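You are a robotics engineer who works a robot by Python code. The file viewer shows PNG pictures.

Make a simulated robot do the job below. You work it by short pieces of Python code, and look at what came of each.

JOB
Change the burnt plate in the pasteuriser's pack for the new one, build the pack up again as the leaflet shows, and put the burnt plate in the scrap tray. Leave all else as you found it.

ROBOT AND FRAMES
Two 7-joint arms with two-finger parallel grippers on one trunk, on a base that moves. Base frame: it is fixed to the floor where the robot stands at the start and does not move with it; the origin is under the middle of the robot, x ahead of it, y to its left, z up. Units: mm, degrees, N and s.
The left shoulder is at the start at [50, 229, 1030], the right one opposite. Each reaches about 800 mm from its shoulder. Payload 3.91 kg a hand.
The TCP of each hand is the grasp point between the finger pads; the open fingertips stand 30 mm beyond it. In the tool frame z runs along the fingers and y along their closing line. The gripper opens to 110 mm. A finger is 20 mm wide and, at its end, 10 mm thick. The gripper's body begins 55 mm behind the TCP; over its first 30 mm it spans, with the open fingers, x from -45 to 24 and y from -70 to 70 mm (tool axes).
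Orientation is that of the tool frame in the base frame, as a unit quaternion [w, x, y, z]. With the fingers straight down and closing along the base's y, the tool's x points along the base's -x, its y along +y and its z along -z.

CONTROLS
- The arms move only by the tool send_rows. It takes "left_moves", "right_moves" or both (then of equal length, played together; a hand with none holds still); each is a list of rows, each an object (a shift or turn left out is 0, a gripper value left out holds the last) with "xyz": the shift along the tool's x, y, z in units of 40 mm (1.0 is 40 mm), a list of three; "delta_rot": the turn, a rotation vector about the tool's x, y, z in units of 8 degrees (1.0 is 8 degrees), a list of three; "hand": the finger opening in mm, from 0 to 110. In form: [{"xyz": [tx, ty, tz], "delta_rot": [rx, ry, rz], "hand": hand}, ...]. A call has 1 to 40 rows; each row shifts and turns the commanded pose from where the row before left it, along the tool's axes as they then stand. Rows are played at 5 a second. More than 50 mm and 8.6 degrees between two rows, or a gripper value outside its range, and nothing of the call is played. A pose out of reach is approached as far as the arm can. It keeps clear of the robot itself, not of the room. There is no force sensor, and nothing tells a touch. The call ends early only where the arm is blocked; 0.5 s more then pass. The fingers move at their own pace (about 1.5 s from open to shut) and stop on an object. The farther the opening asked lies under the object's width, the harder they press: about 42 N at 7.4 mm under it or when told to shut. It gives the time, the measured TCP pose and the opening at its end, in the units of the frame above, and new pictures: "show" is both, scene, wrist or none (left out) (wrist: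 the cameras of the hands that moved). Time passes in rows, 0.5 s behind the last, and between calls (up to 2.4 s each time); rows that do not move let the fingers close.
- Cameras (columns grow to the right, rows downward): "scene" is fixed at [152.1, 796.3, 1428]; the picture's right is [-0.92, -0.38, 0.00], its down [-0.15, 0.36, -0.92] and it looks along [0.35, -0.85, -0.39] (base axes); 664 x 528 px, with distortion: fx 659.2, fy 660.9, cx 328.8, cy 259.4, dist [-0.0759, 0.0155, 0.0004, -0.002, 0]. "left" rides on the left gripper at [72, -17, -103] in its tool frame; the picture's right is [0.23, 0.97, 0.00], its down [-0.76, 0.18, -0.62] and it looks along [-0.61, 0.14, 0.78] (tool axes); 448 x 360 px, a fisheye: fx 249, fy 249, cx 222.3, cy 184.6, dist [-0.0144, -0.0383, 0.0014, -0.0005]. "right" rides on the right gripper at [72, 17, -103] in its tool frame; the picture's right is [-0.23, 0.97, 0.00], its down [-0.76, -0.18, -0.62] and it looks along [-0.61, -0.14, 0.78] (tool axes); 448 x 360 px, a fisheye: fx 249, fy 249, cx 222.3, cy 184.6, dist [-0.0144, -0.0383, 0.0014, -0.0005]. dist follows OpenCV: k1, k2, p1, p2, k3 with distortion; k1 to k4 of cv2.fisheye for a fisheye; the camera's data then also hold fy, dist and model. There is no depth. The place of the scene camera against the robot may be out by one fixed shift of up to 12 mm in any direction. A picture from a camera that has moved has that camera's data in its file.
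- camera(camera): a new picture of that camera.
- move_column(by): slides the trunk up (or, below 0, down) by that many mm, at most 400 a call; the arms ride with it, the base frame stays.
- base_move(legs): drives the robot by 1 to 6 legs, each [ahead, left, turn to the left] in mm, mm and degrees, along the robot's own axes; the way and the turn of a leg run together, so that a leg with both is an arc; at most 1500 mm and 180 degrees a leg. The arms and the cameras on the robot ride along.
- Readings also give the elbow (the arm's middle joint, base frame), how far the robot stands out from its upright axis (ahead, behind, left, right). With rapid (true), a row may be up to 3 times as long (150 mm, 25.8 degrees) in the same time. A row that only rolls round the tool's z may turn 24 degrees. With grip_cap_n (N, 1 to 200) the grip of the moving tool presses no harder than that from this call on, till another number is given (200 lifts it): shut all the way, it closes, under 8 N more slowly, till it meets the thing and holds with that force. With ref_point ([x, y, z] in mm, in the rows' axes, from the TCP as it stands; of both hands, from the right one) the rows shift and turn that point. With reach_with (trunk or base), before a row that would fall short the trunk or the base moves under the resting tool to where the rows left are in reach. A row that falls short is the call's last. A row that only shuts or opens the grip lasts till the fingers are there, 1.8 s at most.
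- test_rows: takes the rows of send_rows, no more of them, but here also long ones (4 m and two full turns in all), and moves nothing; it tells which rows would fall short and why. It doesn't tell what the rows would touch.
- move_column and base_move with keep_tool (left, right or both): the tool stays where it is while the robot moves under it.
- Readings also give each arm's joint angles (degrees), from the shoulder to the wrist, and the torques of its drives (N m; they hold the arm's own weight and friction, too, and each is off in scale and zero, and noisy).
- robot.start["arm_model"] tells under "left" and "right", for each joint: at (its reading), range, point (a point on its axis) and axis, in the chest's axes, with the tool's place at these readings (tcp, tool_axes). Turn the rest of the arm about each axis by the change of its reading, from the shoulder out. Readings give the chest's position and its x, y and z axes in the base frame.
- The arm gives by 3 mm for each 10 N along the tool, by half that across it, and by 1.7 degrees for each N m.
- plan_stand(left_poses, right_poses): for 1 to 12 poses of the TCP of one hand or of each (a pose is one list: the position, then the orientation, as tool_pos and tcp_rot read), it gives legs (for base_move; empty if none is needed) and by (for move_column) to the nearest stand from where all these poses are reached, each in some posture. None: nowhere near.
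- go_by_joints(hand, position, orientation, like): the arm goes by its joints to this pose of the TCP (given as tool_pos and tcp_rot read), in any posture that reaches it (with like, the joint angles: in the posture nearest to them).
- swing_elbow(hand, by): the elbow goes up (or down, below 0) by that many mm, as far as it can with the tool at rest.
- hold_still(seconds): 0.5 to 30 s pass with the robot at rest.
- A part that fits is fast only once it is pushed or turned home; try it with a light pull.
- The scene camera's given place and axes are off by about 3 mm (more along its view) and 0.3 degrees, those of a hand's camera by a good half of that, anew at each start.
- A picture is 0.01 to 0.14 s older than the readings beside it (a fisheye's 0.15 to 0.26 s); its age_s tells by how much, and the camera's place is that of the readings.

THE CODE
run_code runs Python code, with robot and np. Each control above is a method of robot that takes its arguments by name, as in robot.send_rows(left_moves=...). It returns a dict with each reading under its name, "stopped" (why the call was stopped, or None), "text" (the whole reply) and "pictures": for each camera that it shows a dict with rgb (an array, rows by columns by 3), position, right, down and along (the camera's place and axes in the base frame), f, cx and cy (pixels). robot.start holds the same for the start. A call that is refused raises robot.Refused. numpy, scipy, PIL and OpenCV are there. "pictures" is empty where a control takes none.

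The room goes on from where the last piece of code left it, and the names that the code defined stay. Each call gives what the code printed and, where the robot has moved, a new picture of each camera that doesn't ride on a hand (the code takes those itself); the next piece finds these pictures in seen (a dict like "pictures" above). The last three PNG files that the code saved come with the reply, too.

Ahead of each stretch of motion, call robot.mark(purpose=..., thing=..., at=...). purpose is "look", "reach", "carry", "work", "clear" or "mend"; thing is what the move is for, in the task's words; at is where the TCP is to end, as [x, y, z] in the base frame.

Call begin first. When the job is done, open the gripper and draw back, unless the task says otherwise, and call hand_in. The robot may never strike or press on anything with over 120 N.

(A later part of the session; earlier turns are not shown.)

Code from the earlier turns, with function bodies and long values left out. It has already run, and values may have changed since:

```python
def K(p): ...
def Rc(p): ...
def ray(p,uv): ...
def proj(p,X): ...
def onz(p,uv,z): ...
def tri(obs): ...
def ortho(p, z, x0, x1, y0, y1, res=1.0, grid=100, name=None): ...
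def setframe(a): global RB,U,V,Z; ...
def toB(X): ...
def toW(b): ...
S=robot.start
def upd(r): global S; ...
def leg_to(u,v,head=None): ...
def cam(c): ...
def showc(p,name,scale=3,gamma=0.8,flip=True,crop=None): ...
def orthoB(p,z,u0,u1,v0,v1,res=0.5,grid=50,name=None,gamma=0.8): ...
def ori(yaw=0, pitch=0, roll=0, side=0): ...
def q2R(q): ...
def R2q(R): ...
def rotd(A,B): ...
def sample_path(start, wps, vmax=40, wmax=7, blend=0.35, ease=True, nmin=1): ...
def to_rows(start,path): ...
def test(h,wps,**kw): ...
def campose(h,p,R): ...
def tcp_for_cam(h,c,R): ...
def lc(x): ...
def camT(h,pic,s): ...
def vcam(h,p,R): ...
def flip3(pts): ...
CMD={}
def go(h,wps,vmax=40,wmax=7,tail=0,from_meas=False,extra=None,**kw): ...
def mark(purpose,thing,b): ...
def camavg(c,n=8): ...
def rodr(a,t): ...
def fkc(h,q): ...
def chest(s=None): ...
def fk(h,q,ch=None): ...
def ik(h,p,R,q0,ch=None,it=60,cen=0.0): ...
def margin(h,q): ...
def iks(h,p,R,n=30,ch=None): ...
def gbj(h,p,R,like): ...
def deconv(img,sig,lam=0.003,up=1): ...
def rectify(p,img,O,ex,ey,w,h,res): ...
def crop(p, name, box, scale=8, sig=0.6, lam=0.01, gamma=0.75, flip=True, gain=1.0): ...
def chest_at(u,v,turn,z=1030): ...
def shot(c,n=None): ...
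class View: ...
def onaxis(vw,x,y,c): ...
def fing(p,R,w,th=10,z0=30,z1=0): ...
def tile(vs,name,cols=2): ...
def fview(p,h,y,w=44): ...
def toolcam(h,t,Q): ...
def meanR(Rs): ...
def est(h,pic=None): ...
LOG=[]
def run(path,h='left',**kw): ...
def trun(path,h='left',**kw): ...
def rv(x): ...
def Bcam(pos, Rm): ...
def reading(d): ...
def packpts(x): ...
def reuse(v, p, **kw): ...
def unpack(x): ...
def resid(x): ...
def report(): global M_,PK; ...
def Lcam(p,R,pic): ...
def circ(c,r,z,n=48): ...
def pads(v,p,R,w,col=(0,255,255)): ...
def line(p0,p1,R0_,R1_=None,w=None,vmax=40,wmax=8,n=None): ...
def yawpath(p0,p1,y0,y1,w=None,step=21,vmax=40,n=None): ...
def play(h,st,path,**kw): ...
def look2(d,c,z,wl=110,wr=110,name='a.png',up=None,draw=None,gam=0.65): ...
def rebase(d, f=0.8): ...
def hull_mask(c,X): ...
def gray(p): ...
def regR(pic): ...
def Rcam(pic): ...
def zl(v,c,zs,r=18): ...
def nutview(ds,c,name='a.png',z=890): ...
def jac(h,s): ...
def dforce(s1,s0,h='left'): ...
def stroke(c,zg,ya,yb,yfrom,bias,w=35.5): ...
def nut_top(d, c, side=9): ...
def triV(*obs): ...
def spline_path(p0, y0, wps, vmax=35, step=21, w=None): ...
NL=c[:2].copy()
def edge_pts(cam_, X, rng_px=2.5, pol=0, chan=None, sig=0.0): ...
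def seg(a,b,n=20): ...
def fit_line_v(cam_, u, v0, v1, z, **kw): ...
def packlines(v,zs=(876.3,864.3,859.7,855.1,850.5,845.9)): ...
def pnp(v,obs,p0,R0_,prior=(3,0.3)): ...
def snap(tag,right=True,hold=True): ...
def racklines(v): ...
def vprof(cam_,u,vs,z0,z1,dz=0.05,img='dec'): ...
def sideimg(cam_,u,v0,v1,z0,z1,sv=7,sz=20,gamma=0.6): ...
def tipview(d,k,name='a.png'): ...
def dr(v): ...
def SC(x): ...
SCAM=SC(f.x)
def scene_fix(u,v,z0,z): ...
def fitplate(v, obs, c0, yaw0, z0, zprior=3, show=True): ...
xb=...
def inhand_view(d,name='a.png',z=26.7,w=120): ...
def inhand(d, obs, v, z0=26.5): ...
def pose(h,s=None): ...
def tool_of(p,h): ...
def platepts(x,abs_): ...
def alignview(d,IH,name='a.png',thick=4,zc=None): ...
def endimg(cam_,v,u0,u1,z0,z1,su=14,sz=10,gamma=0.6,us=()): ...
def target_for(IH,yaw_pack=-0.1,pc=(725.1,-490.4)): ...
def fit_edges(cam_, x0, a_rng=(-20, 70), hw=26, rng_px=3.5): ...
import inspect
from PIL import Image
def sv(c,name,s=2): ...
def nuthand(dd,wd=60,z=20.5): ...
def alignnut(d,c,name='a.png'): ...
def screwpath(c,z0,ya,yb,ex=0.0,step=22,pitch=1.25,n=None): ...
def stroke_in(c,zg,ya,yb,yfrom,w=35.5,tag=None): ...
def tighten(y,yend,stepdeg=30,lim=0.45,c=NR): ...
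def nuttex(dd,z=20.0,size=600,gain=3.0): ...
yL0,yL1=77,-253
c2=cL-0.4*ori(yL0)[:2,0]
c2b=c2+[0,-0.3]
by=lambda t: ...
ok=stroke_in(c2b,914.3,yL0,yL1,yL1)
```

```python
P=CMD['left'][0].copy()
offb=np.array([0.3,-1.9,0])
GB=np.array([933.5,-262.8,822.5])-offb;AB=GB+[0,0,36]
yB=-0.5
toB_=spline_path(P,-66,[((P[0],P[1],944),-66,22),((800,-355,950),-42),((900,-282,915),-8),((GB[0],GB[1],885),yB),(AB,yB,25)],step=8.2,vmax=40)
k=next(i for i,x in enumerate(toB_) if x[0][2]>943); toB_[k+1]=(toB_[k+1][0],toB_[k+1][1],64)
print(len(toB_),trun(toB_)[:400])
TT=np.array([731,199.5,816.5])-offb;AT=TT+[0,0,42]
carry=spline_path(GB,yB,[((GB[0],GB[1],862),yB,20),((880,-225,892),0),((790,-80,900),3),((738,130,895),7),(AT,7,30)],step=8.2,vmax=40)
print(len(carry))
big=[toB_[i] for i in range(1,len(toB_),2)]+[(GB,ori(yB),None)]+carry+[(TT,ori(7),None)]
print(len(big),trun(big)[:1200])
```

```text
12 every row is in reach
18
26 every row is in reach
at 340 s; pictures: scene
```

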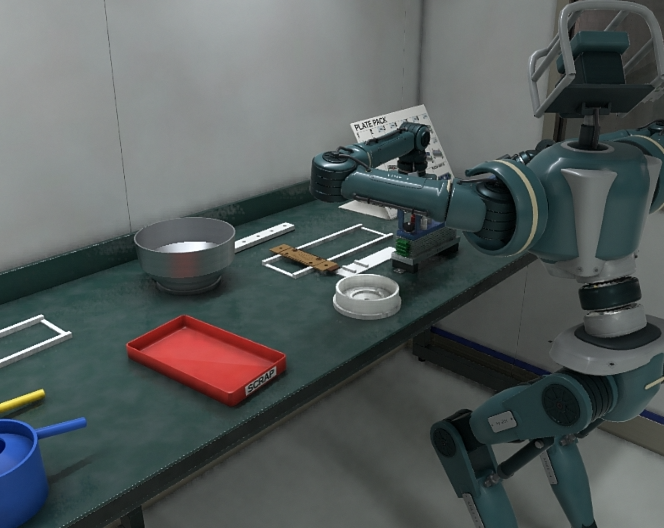

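```python
mark('clear','left nut',[NL[0],NL[1],944])
run([(P,ori(-66),35.5)])
mark('reach','burnt plate',[933.5,-262.8,822.5])
run(toB_)
d=snap('above burnt')
p,R=d['rd']
a=View(d['Lc'],[915,-262.8,796.2],200,up=-R[:,0],size=(900,1100),gamma=0.65)
t=np.radians(xb[3]);ax=np.array([np.cos(t),np.sin(t),0]);bx=np.array([-np.sin(t),np.cos(t),0])
a.line([xb[:3]+sa*95.5*ax+sb*26*bx for sa,sb in ((-1,-1),(1,-1),(1,1),(-1,1))],(0,255,0),closed=True)
pads(a,np.array([p[0],p[1],822.5]),R,d['w']);a.save('a.png')
tile([View(x['Rc'],[725,-535,865],170,size=(750,700),gamma=0.55) for x in (d,LOG[0] if 'Rc' in LOG[0] else LOG[1])],'b.png',2)
sc=robot.camera(camera='scene')['pictures']['scene']
showc(sc,'c.png',scale=9,flip=False,crop=(360,190,480,290))
```

```text
left rows 1 t 340.7 at [ 725.71 -409.09  912.9 ] err [ 1.05 -0.84 -0.6 ] rot [0.15 0.33 0.04] grip 35.6 j7 22.6
left rows 12 t 343.5 at [ 933.63 -262.42  857.4 ] err [ 0.43 -1.52 -1.1 ] rot [-0.18  0.27  0.19] grip 63.6 j7 38.3
above burnt read-cmd [ 0.4  -1.71 -0.55] [-0.35  0.23  0.1 ] w 63.6 tq [16.76, -0.57, 5.25, -0.6, -0.06, 0.01, 0.0]
at 344 s; pictures: scene, a.png, b.png, c.png
```

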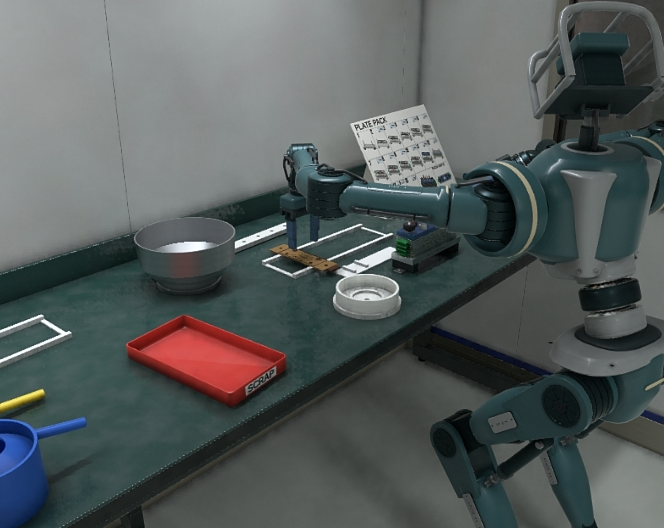

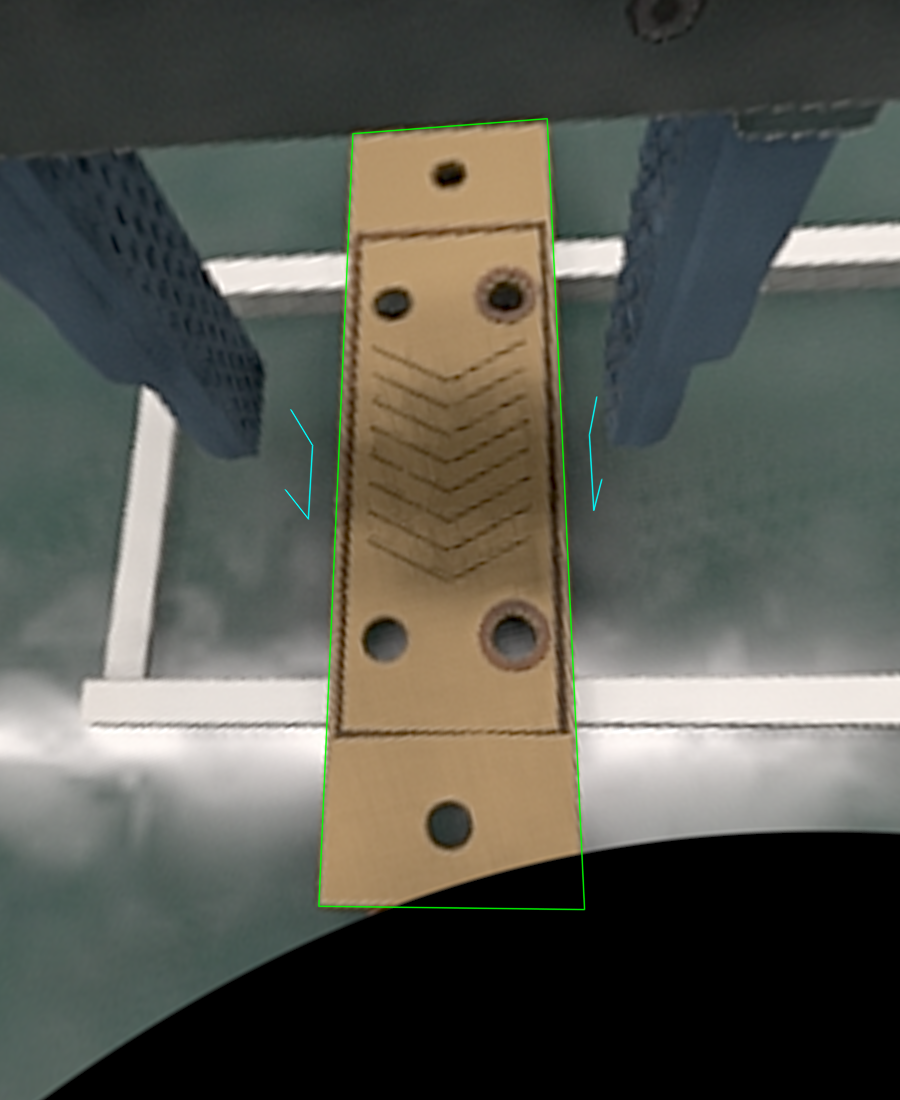

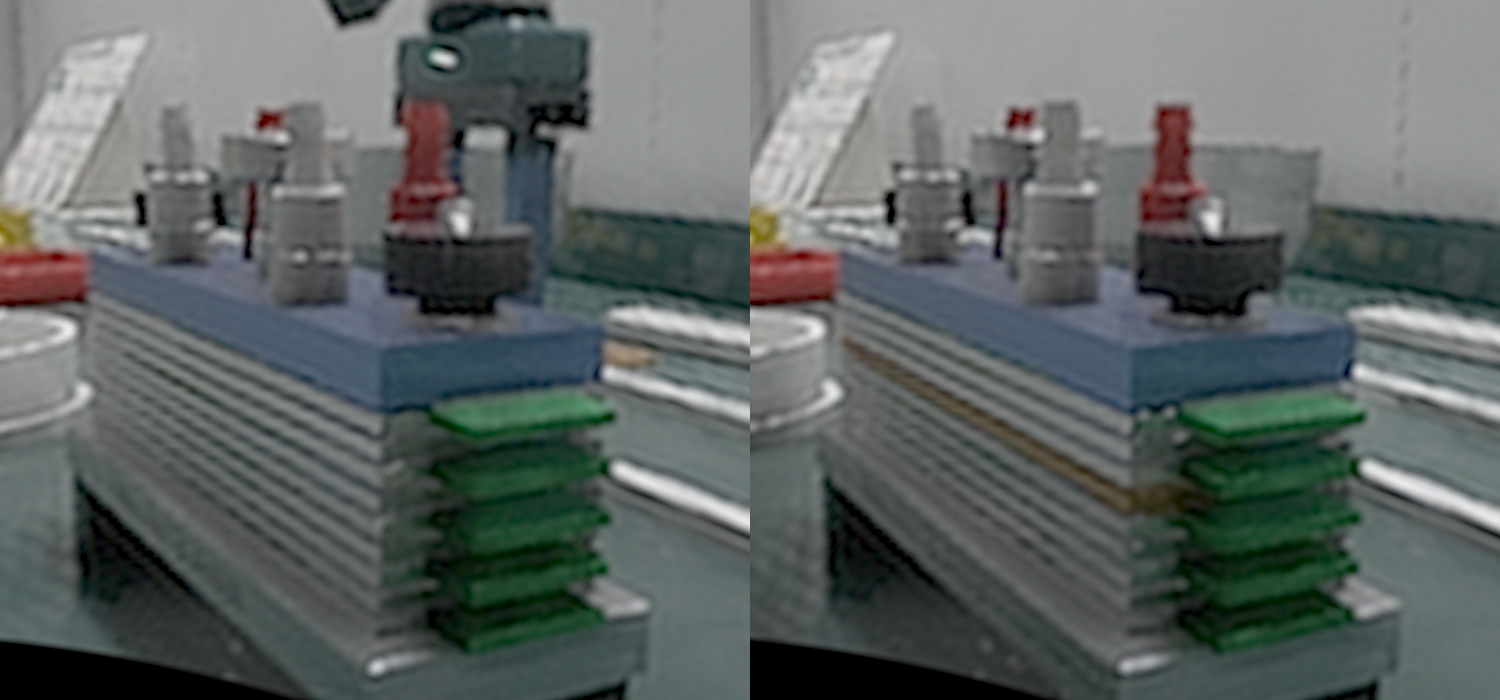

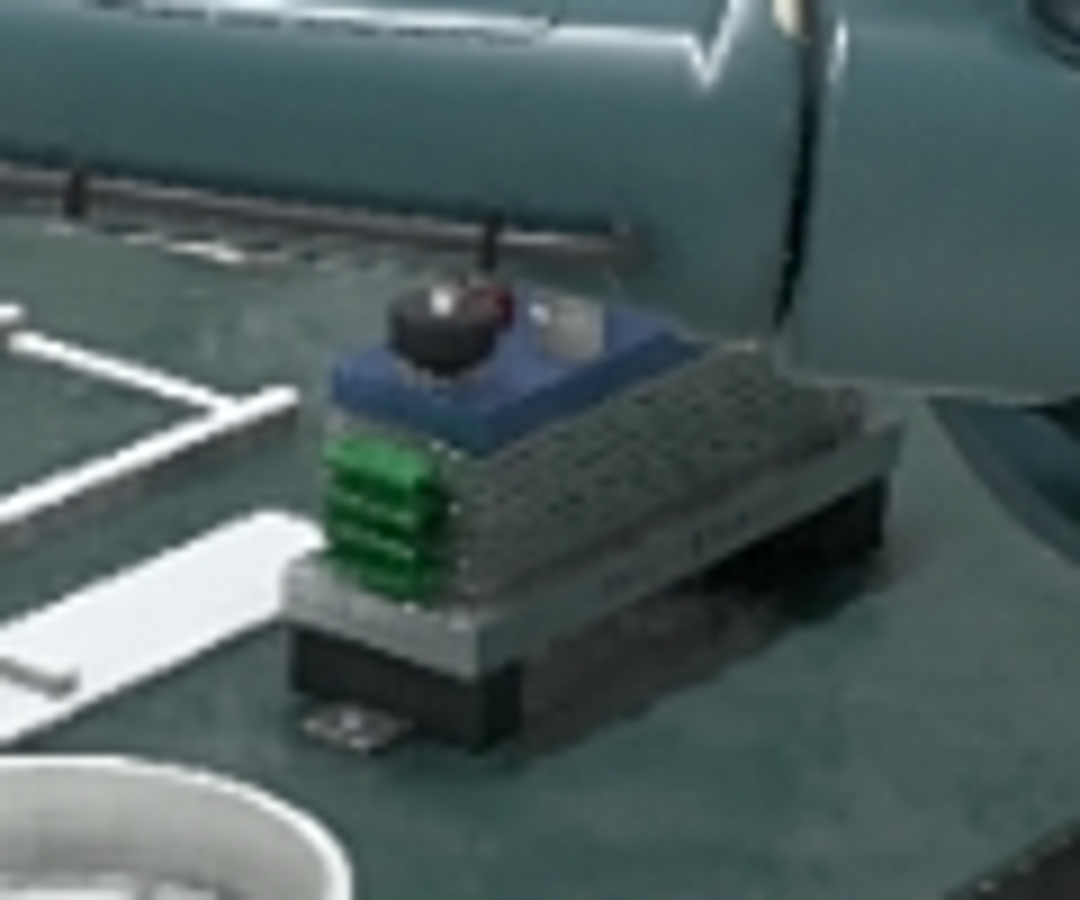

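```python
vv=View(d['Rc'],[725,-535,865],170,size=(750,700),gamma=0.55)
X=vv.z(60,215,783) if False else None
C=toB(d['Rc']['position']);r=toB(ray(d['Rc'],vv.uv(70,130)));print(C,r)
v2=View(d['Rc'],C+r/np.linalg.norm(r)*1400,600,size=(900,700),gamma=0.8);v2.save('a.png')
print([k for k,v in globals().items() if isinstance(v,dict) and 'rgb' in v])
print(list(robot.start['pictures'].keys()))
tile([np.asarray(robot.start['pictures'][k]['rgb']).astype(np.uint8) for k in ('left','right') if k in robot.start['pictures']],'b.png',2) if 'left' in robot.start['pictures'] else None
```

```text
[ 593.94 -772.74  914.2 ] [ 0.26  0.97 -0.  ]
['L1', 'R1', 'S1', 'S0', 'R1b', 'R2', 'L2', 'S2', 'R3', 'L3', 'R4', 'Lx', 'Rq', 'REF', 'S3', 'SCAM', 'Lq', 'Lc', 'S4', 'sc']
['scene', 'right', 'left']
at 344 s; pictures: a.png, b.png
```

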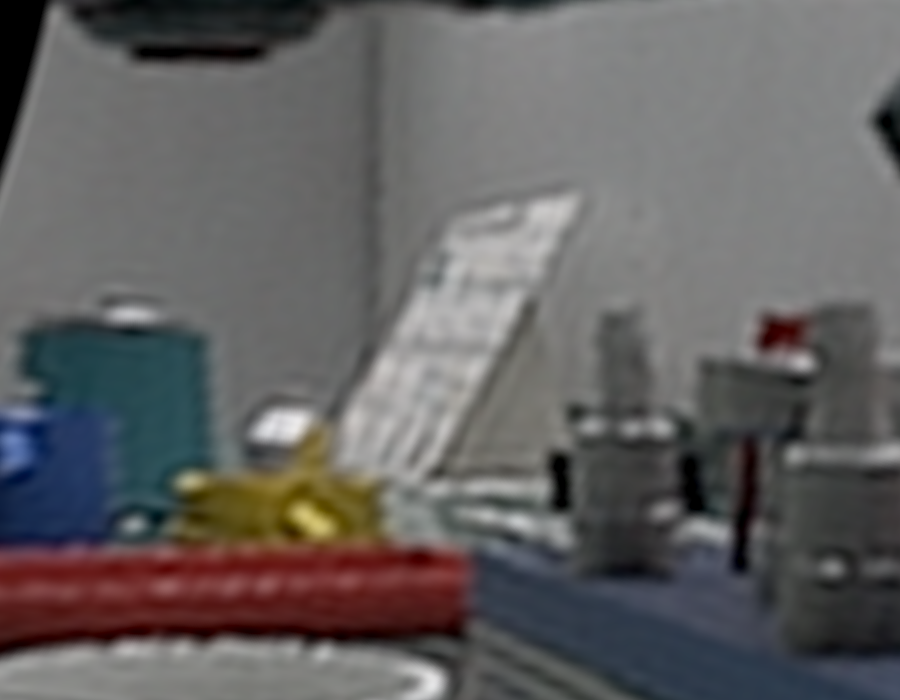

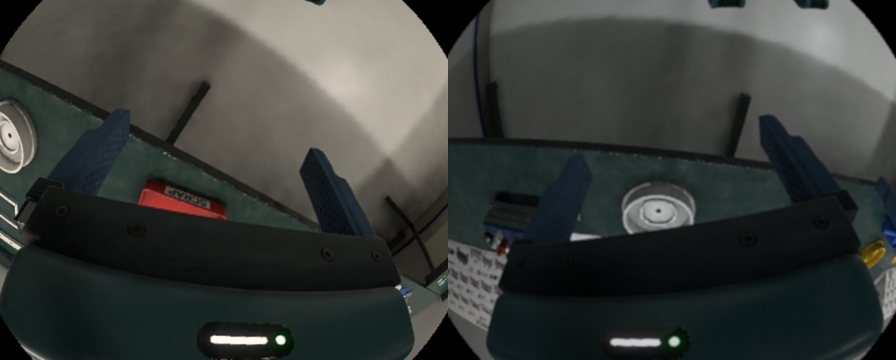

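```python
GB2=GB+[0,-0.2,0.0]
run(line(AB,GB2,ori(yB),vmax=22)+[(GB2,ori(yB),None),(GB2,ori(yB),0)])
w=S['left_grip_width'];print(w)
if 50<w<53 and not S['stopped']:
    mark('carry','burnt plate',[731,199.5,815.5])
    carry=spline_path(GB2,yB,[((GB2[0],GB2[1],862),yB,20),((880,-225,892),0),((790,-80,900),3),((738,130,895),7),(AT,7,30)],step=8.2,vmax=40)
    run(carry)
    d=snap('above tray',right=False)
    p,R=d['rd']
    a=View(d['Lc'],[705,196,800],300,up=-R[:,0],size=(1000,1100),gamma=0.65)
    a.line([(851,285,815),(869,144,815),(607,111,815),(586,255,815)],(0,255,0),closed=True);a.save('a.png')
    sc=robot.camera(camera='scene')['pictures']['scene']
    showc(sc,'c.png',scale=5,flip=False,crop=(100,230,330,430))
    sv(d['Lc'],'b.png',3)
```

```text
left rows 5 t 345.9 at [ 933.73 -263.56  823.5 ] err [ 0.53 -2.46  1.  ] rot [-0.41  0.31  0.19] grip 51.2 j7 38.5
51.2
left rows 18 t 350.0 at [732.27 199.25 860.  ] err [ 1.57 -2.15  1.5 ] rot [0.   0.   0.15] grip 51.2 j7 -19.9
above tray read-cmd [ 1.57 -1.7   2.23] [-0.01 -0.02  0.04] w 51.2 tq [3.4, -1.13, 4.46, 0.26, -0.06, 0.02, -0.05]
at 350 s; pictures: scene, a.png, c.png, b.png
```

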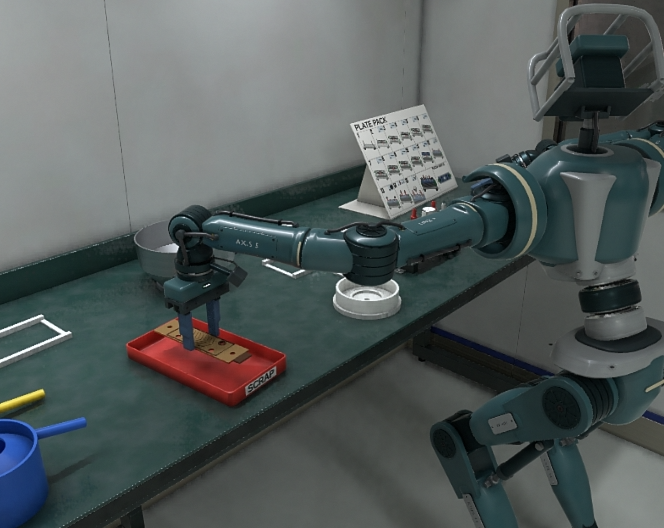

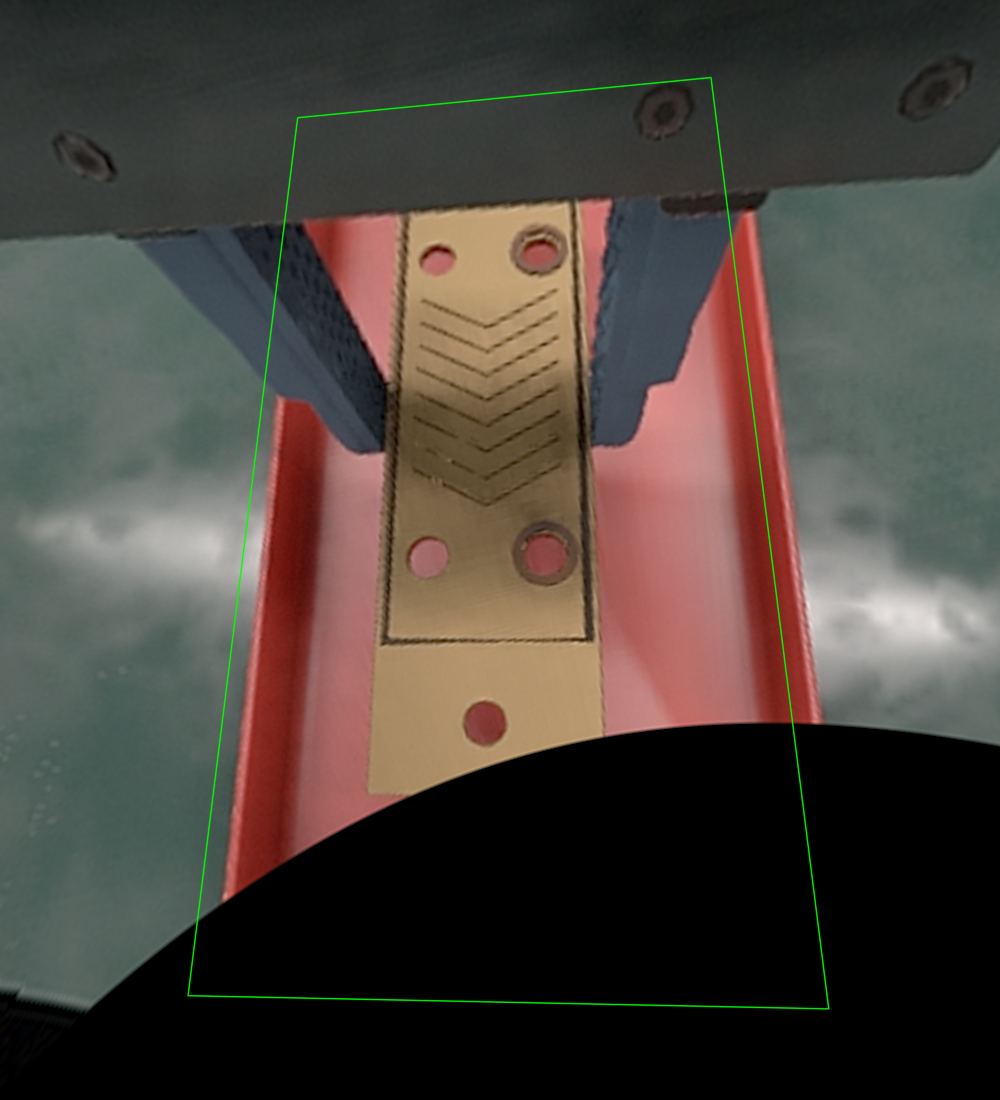

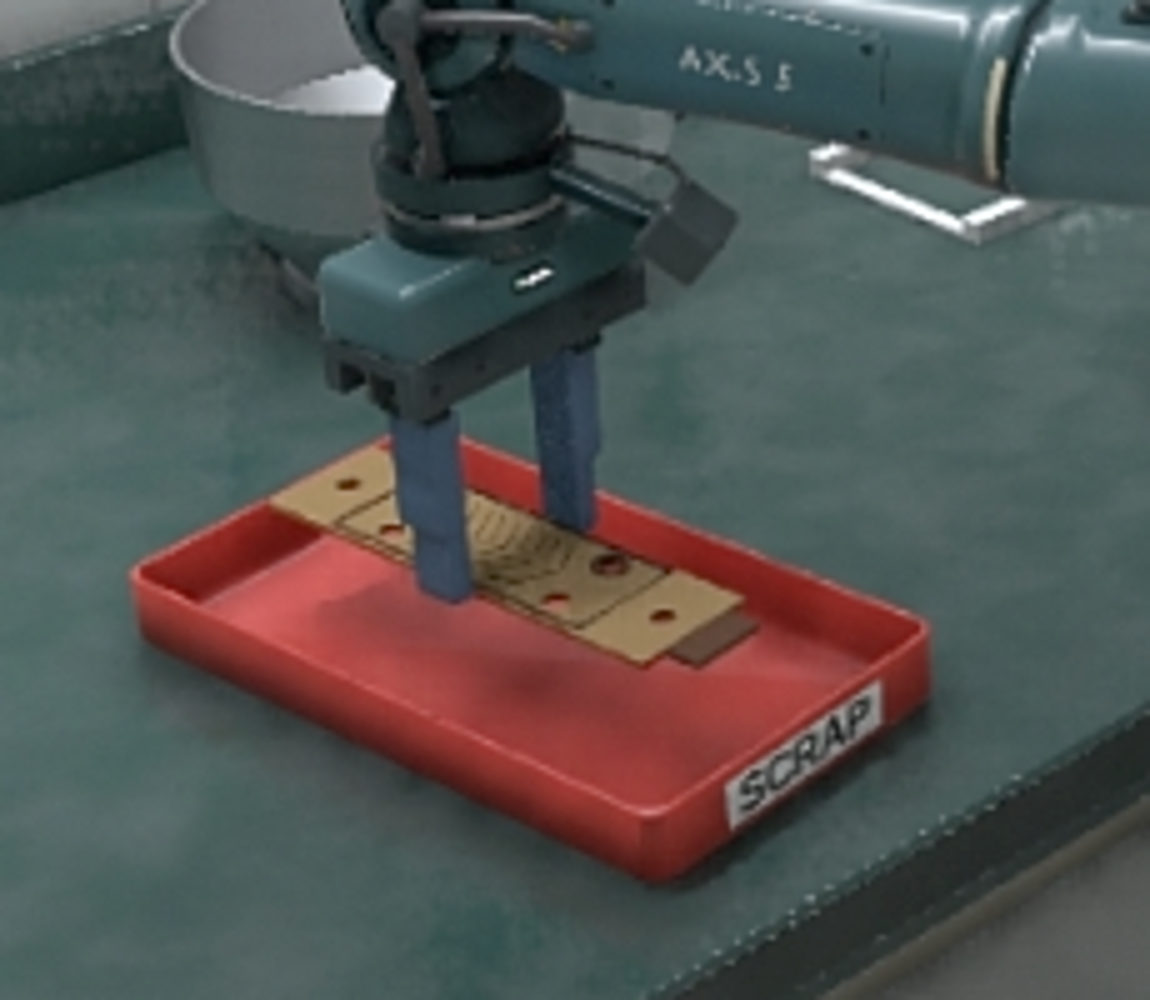

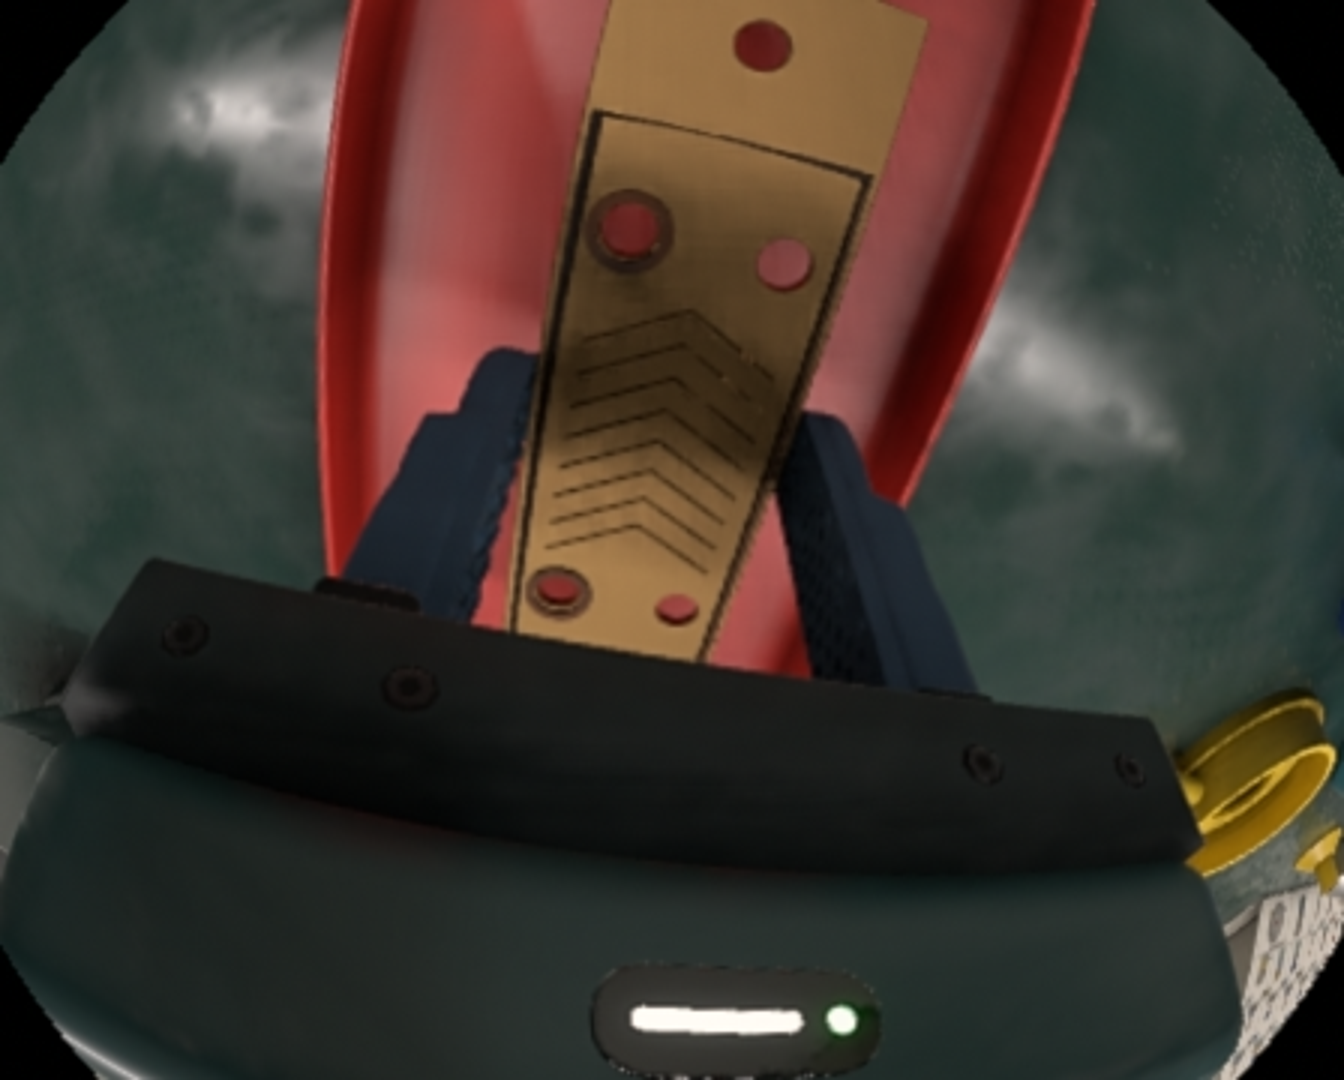

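```python
def sp(x,y): return np.array([100+(x+0.5)/5-0.5,230+(y+0.5)/5-0.5])
bot=toB(onz(SCAM,sp(657,882),781.5));print('near corner foot',bot)
for z in (808,812,815): print(z,toB(onz(SCAM,sp(657,815),z)))
zp=p[2]-26.3
print('plate corners',[np.round(toB(onz(SCAM,sp(*q),zp)),1) for q in ((270,502),(374,446),(745,599),(643,662))],'tab',toB(onz(SCAM,sp(730,647),zp-2)))
print('rim',[np.round(toB(onz(SCAM,sp(*q),812)),1) for q in ((128,574),(415,422),(932,622),(657,818))])
print(p, [np.round(a.z(*q,812),1) for q in ((279,402),(224,895),(753,212),(821,720))])
```

```text
near corner foot [594.95 246.65 781.5 ]
808 [593.84 245.53 808.  ]
812 [589.14 249.09 812.  ]
815 [585.61 251.76 815.  ]
plate corners [array([823.3, 239.7, 834.4]), array([831.8, 187.5, 834.4]), array([642.6, 163.9, 834.4]), array([636.3, 214.8, 834.4])] tab [624.77 186.17 832.43]
rim [array([851.2, 285.7, 812. ]), array([873.2, 141.3, 812. ]), array([610.9, 104.5, 812. ]), array([587.8, 250.2, 812. ])]
[732.27 199.7  860.73] [array([742.3, 268.8, 812. ]), array([606.8, 252.8, 812. ]), array([818.1, 128.7, 812. ]), array([667.1, 110.4, 812. ])]
at 350 s; pictures: none, as the robot has not moved
```

```python
s0=S
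T1=np.array([AT[0]+8,AT[1]-6,835.]);T2=np.array([T1[0],T1[1],813.3])
run(line(AT,T1,ori(7),n=2)[:-1]+[(T1,ori(7),None)]+line(T1,T2,ori(7),n=3))
d=snap('in tray',right=False);print(dforce(S,s0),d['rd'][0])
sc=robot.camera(camera='scene')['pictures']['scene']
showc(sc,'c.png',scale=6,flip=False,crop=(110,290,310,420))
sv(d['Lc'],'b.png',3)
```

```text
left rows 5 t 351.7 at [739.75 193.49 816.2 ] err [ 1.05 -1.91  2.9 ] rot [ 0.11 -0.01  0.04] grip 51.2 j7 -18.8
in tray read-cmd [ 1.03 -1.32  2.48] [ 0.03 -0.07  0.03] w 51.2 tq [4.35, -0.38, 4.63, -0.04, 0.0, 0.09, -0.03]
[-0.83  0.61  2.94] [739.73 194.08 815.78]
at 352 s; pictures: scene, c.png, b.png
```

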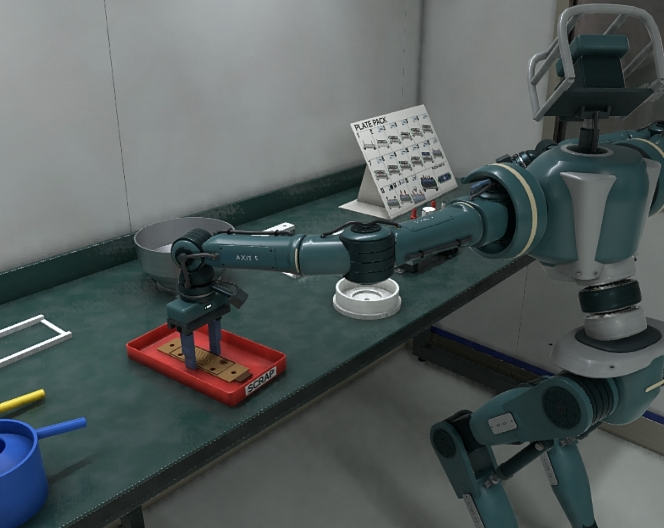

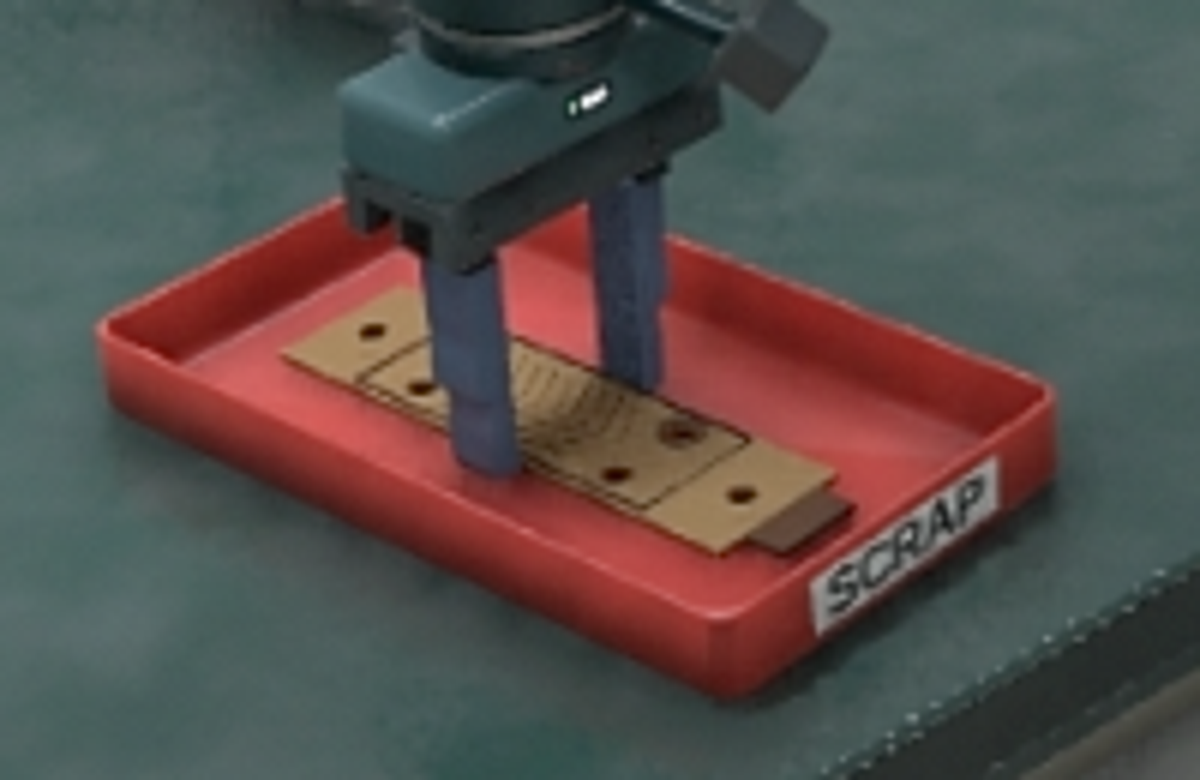

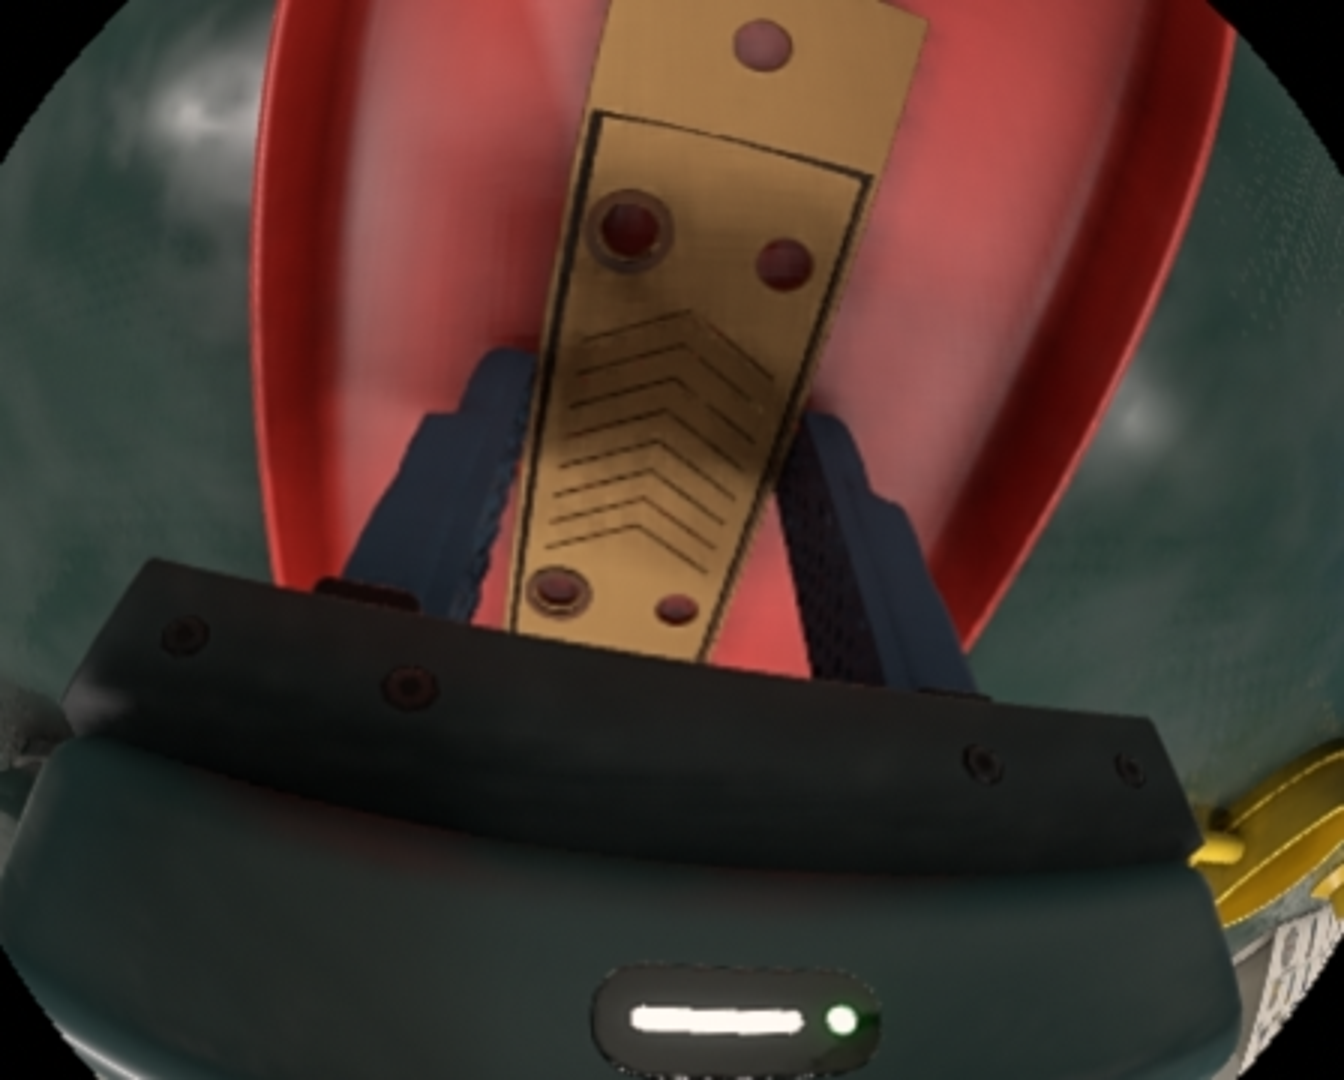

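```python
T3=T2-[0,0,1.0]
Lend=np.array([T3[0]-70,T3[1]-45,950.])
lp=spline_path(T3,7,[((T3[0],T3[1],870),7,25),(Lend,7,35)],step=8)
lp[3]=(lp[3][0],lp[3][1],90)
pr,Rr=pose('right')
Rend=pr-Rr[:,2]*70+[0,-25,35]
rp=line(pr,Rend,Rr,n=len(lp));rp[1]=(rp[1][0],rp[1][1],90)
lrows=to_rows((T3,ori(7)),lp);rrows=to_rows((pr,Rr),rp)
print(len(lrows),Rend)
print(robot.test_rows(left_moves=lrows,right_moves=rrows)['text'][:800])
```

```text
7 [ 658.19 -774.98  997.02]
right hand would fall short: row 2, 3, 4, 5, 6 (row 2: joint 7 at its end (1 is at the shoulder); short by 18.0 mm and 0.0 degrees; another posture of the arm reaches the last pose; with reach_with the robot looks for a place from which the rows are in reach)
at 352 s; pictures: scene
```

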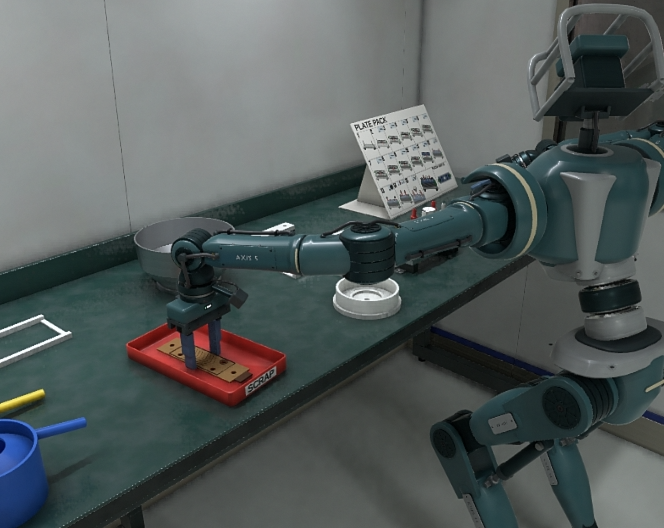

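```python
good=None
for roll in (25,-25,38):
    rp=line(pr,Rend,Rr,Rr@rv(np.array([0,0,roll])),n=len(lp));rp[1]=(rp[1][0],rp[1][1],90)
    rrows=to_rows((pr,Rr),rp)
    t=robot.test_rows(left_moves=lrows,right_moves=rrows)['text'];print(roll,t[:400])
    if t.startswith('every'): good=rrows;break
```

```text
25 every row is in reach
at 352 s; pictures: scene
```

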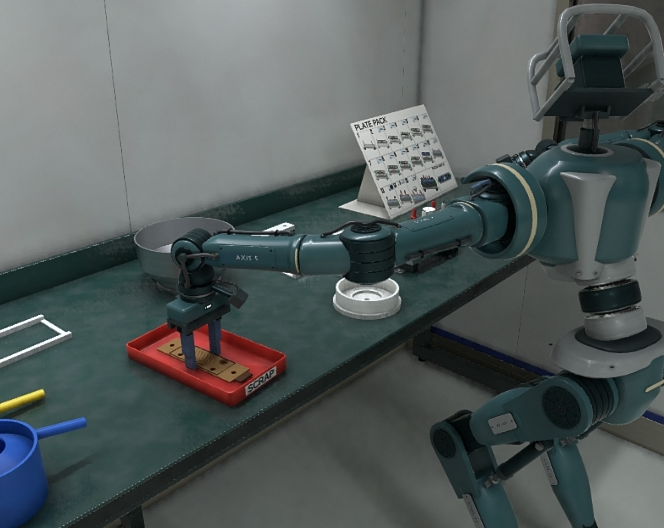

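```python
sc=robot.camera(camera='scene')['pictures']['scene']
for q in ((432,342),(470,358),(640,425),(660,432)): print(q,np.round(toB(onz(SCAM,np.array(q,float),0))))
print('elbow',toB(np.array(S['right_elbow'])))
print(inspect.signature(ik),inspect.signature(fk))
showc(sc,'c.png',scale=4,flip=False,crop=(400,0,664,528))
```

```text
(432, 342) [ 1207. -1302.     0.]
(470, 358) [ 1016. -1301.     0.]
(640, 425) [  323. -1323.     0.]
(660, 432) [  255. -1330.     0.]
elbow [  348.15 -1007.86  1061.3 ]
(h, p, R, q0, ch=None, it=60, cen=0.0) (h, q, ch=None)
at 352 s; pictures: none, as the robot has not moved
```

```python
mark('clear','burnt plate',Lend)
run([(T3,ori(7),None),(T3,ori(7),66)])
if not S['stopped']:
    r=upd(robot.send_rows(left_moves=lrows,right_moves=good));print(r['text'])
    CMD['left']=(Lend,ori(7))
    d=snap('final')
    sc=robot.camera(camera='scene')['pictures']['scene']
    s0_=robot.start['pictures']['scene']
    tile([np.asarray(Image.fromarray(np.asarray(x['rgb']).astype(np.uint8)).resize((996,792),Image.BICUBIC)) for x in (s0_,sc)],'a.png',2)
    sv(d['Lc'],'b.png',2)
    View(d['Rc'],[725,-520,860],260,size=(1100,900),gamma=0.55).save('c.png')
```

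```text
left rows 2 t 352.9 at [738.97 195.02 814.7 ] err [ 0.27 -0.38  2.4 ] rot [ 0.11 -0.01  0.04] grip 66.0 j7 -18.8
time: 355.0
left_tool_pos: [679.6, -93.6, 950.5]
left_tcp_rot: [0.0, 0.117, 0.993, -0.001]
left_grip_width: 89.9
left_joint angles: [86.6, 112.9, -66.7, 81.4, 88.3, -110.1, -9.6]
left_joint torques: [0.94, 1.52, 4.67, -0.21, -0.01, 0.15, -0.04]
left_elbow: [399.7, -92.9, 1040.7]
right_tool_pos: [348.0, -955.8, 997.9]
right_tcp_rot: [0.459, 0.072, 0.856, 0.228]
right_grip_width: 89.8
right_joint angles: [105.2, 86.6, -92.0, 129.3, -62.3, 40.1, -169.7]
right_joint torques: [6.09, -2.63, 5.45, -0.6, 0.19, -0.93, -0.03]
right_elbow: [-100.7, -1040.1, 1033.2]
left joints allow a turn about the tool's z of: [160.0, -180.0]
right joints allow a turn about the tool's z of: [340.0, 0.0]
trunk travel left (down, up): [-249.0, 254.0]
robot x, y, heading: [134.2, -552.6, -35.3]
stands out: [459.0, 295.0, 747.0, 600.0]
chest position: [137.5, -549.3, 1025.0]
chest axes: [[0.815, -0.5795, 0.0], [0.5795, 0.815, -0.0001], [0.0, 0.0001, 1.0]]
Traceback (most recent call last):
  File "code52", line 5, in snap
    return _snap(tag,right)
  File "code34", line 11, in snap
    if right: d['R']=shot('right');d['Rc']=Rcam(d['R'])
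                                           ~~~~^^^^^^^^
  File "code36", line 13, in Rcam
    s,cc=regR(pic);c=dict(RCAM);c['cx']=RCAM['cx']+s[0];c['cy']=RCAM['cy']+s[1];c['shift']=s;c['cc']=cc
         ~~~~^^^^^
  File "code36", line 10, in regR
    cc,W=cv2.findTransformECC(gray(REF),gray(pic),W,cv2.MOTION_TRANSLATION,(3,100,1e-6),MSK,1)
         ~~~~~~~~~~~~~~~~~~~~^^^^^^^^^^^^^^^^^^^^^^^^^^^^^^^^^^^^^^^^^^^^^^^^^^^^^^^^^^^^^^^^^
cv2.error: OpenCV(4.12.0) /io/opencv/modules/video/src/ecc.cpp:589: error: (-7:Iterations do not converge) The algorithm stopped before its convergence. The correlation is going to be minimized. Images may be uncorrelated or non-overlapped in function 'findTransformECC'
at 356 s; pictures: scene
```

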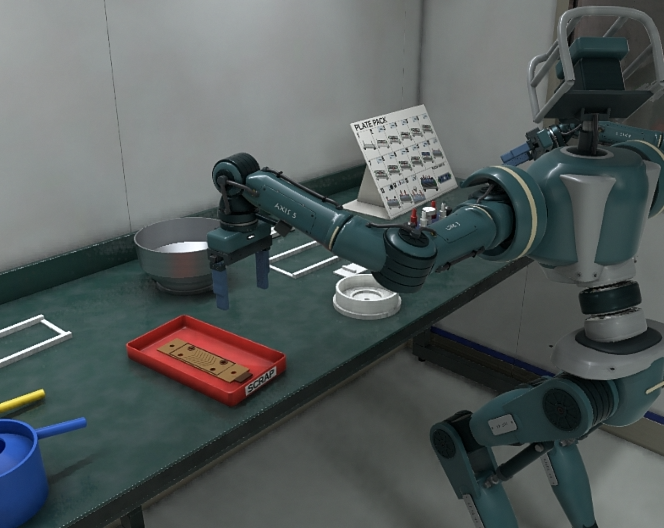

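```python
sc=robot.camera(camera='scene')['pictures']['scene']
s0_=robot.start['pictures']['scene']
tile([np.asarray(Image.fromarray(np.asarray(x['rgb']).astype(np.uint8)).resize((996,792),Image.BICUBIC)) for x in (s0_,sc)],'a.png',2)
Lf=robot.camera(camera='left')['pictures']['left'];Rf=robot.camera(camera='right')['pictures']['right']
showc(Lf,'b.png',scale=2.5);showc(Rf,'c.png',scale=3,gamma=0.6)
```

```text
at 356 s; pictures: a.png, b.png, c.png
```

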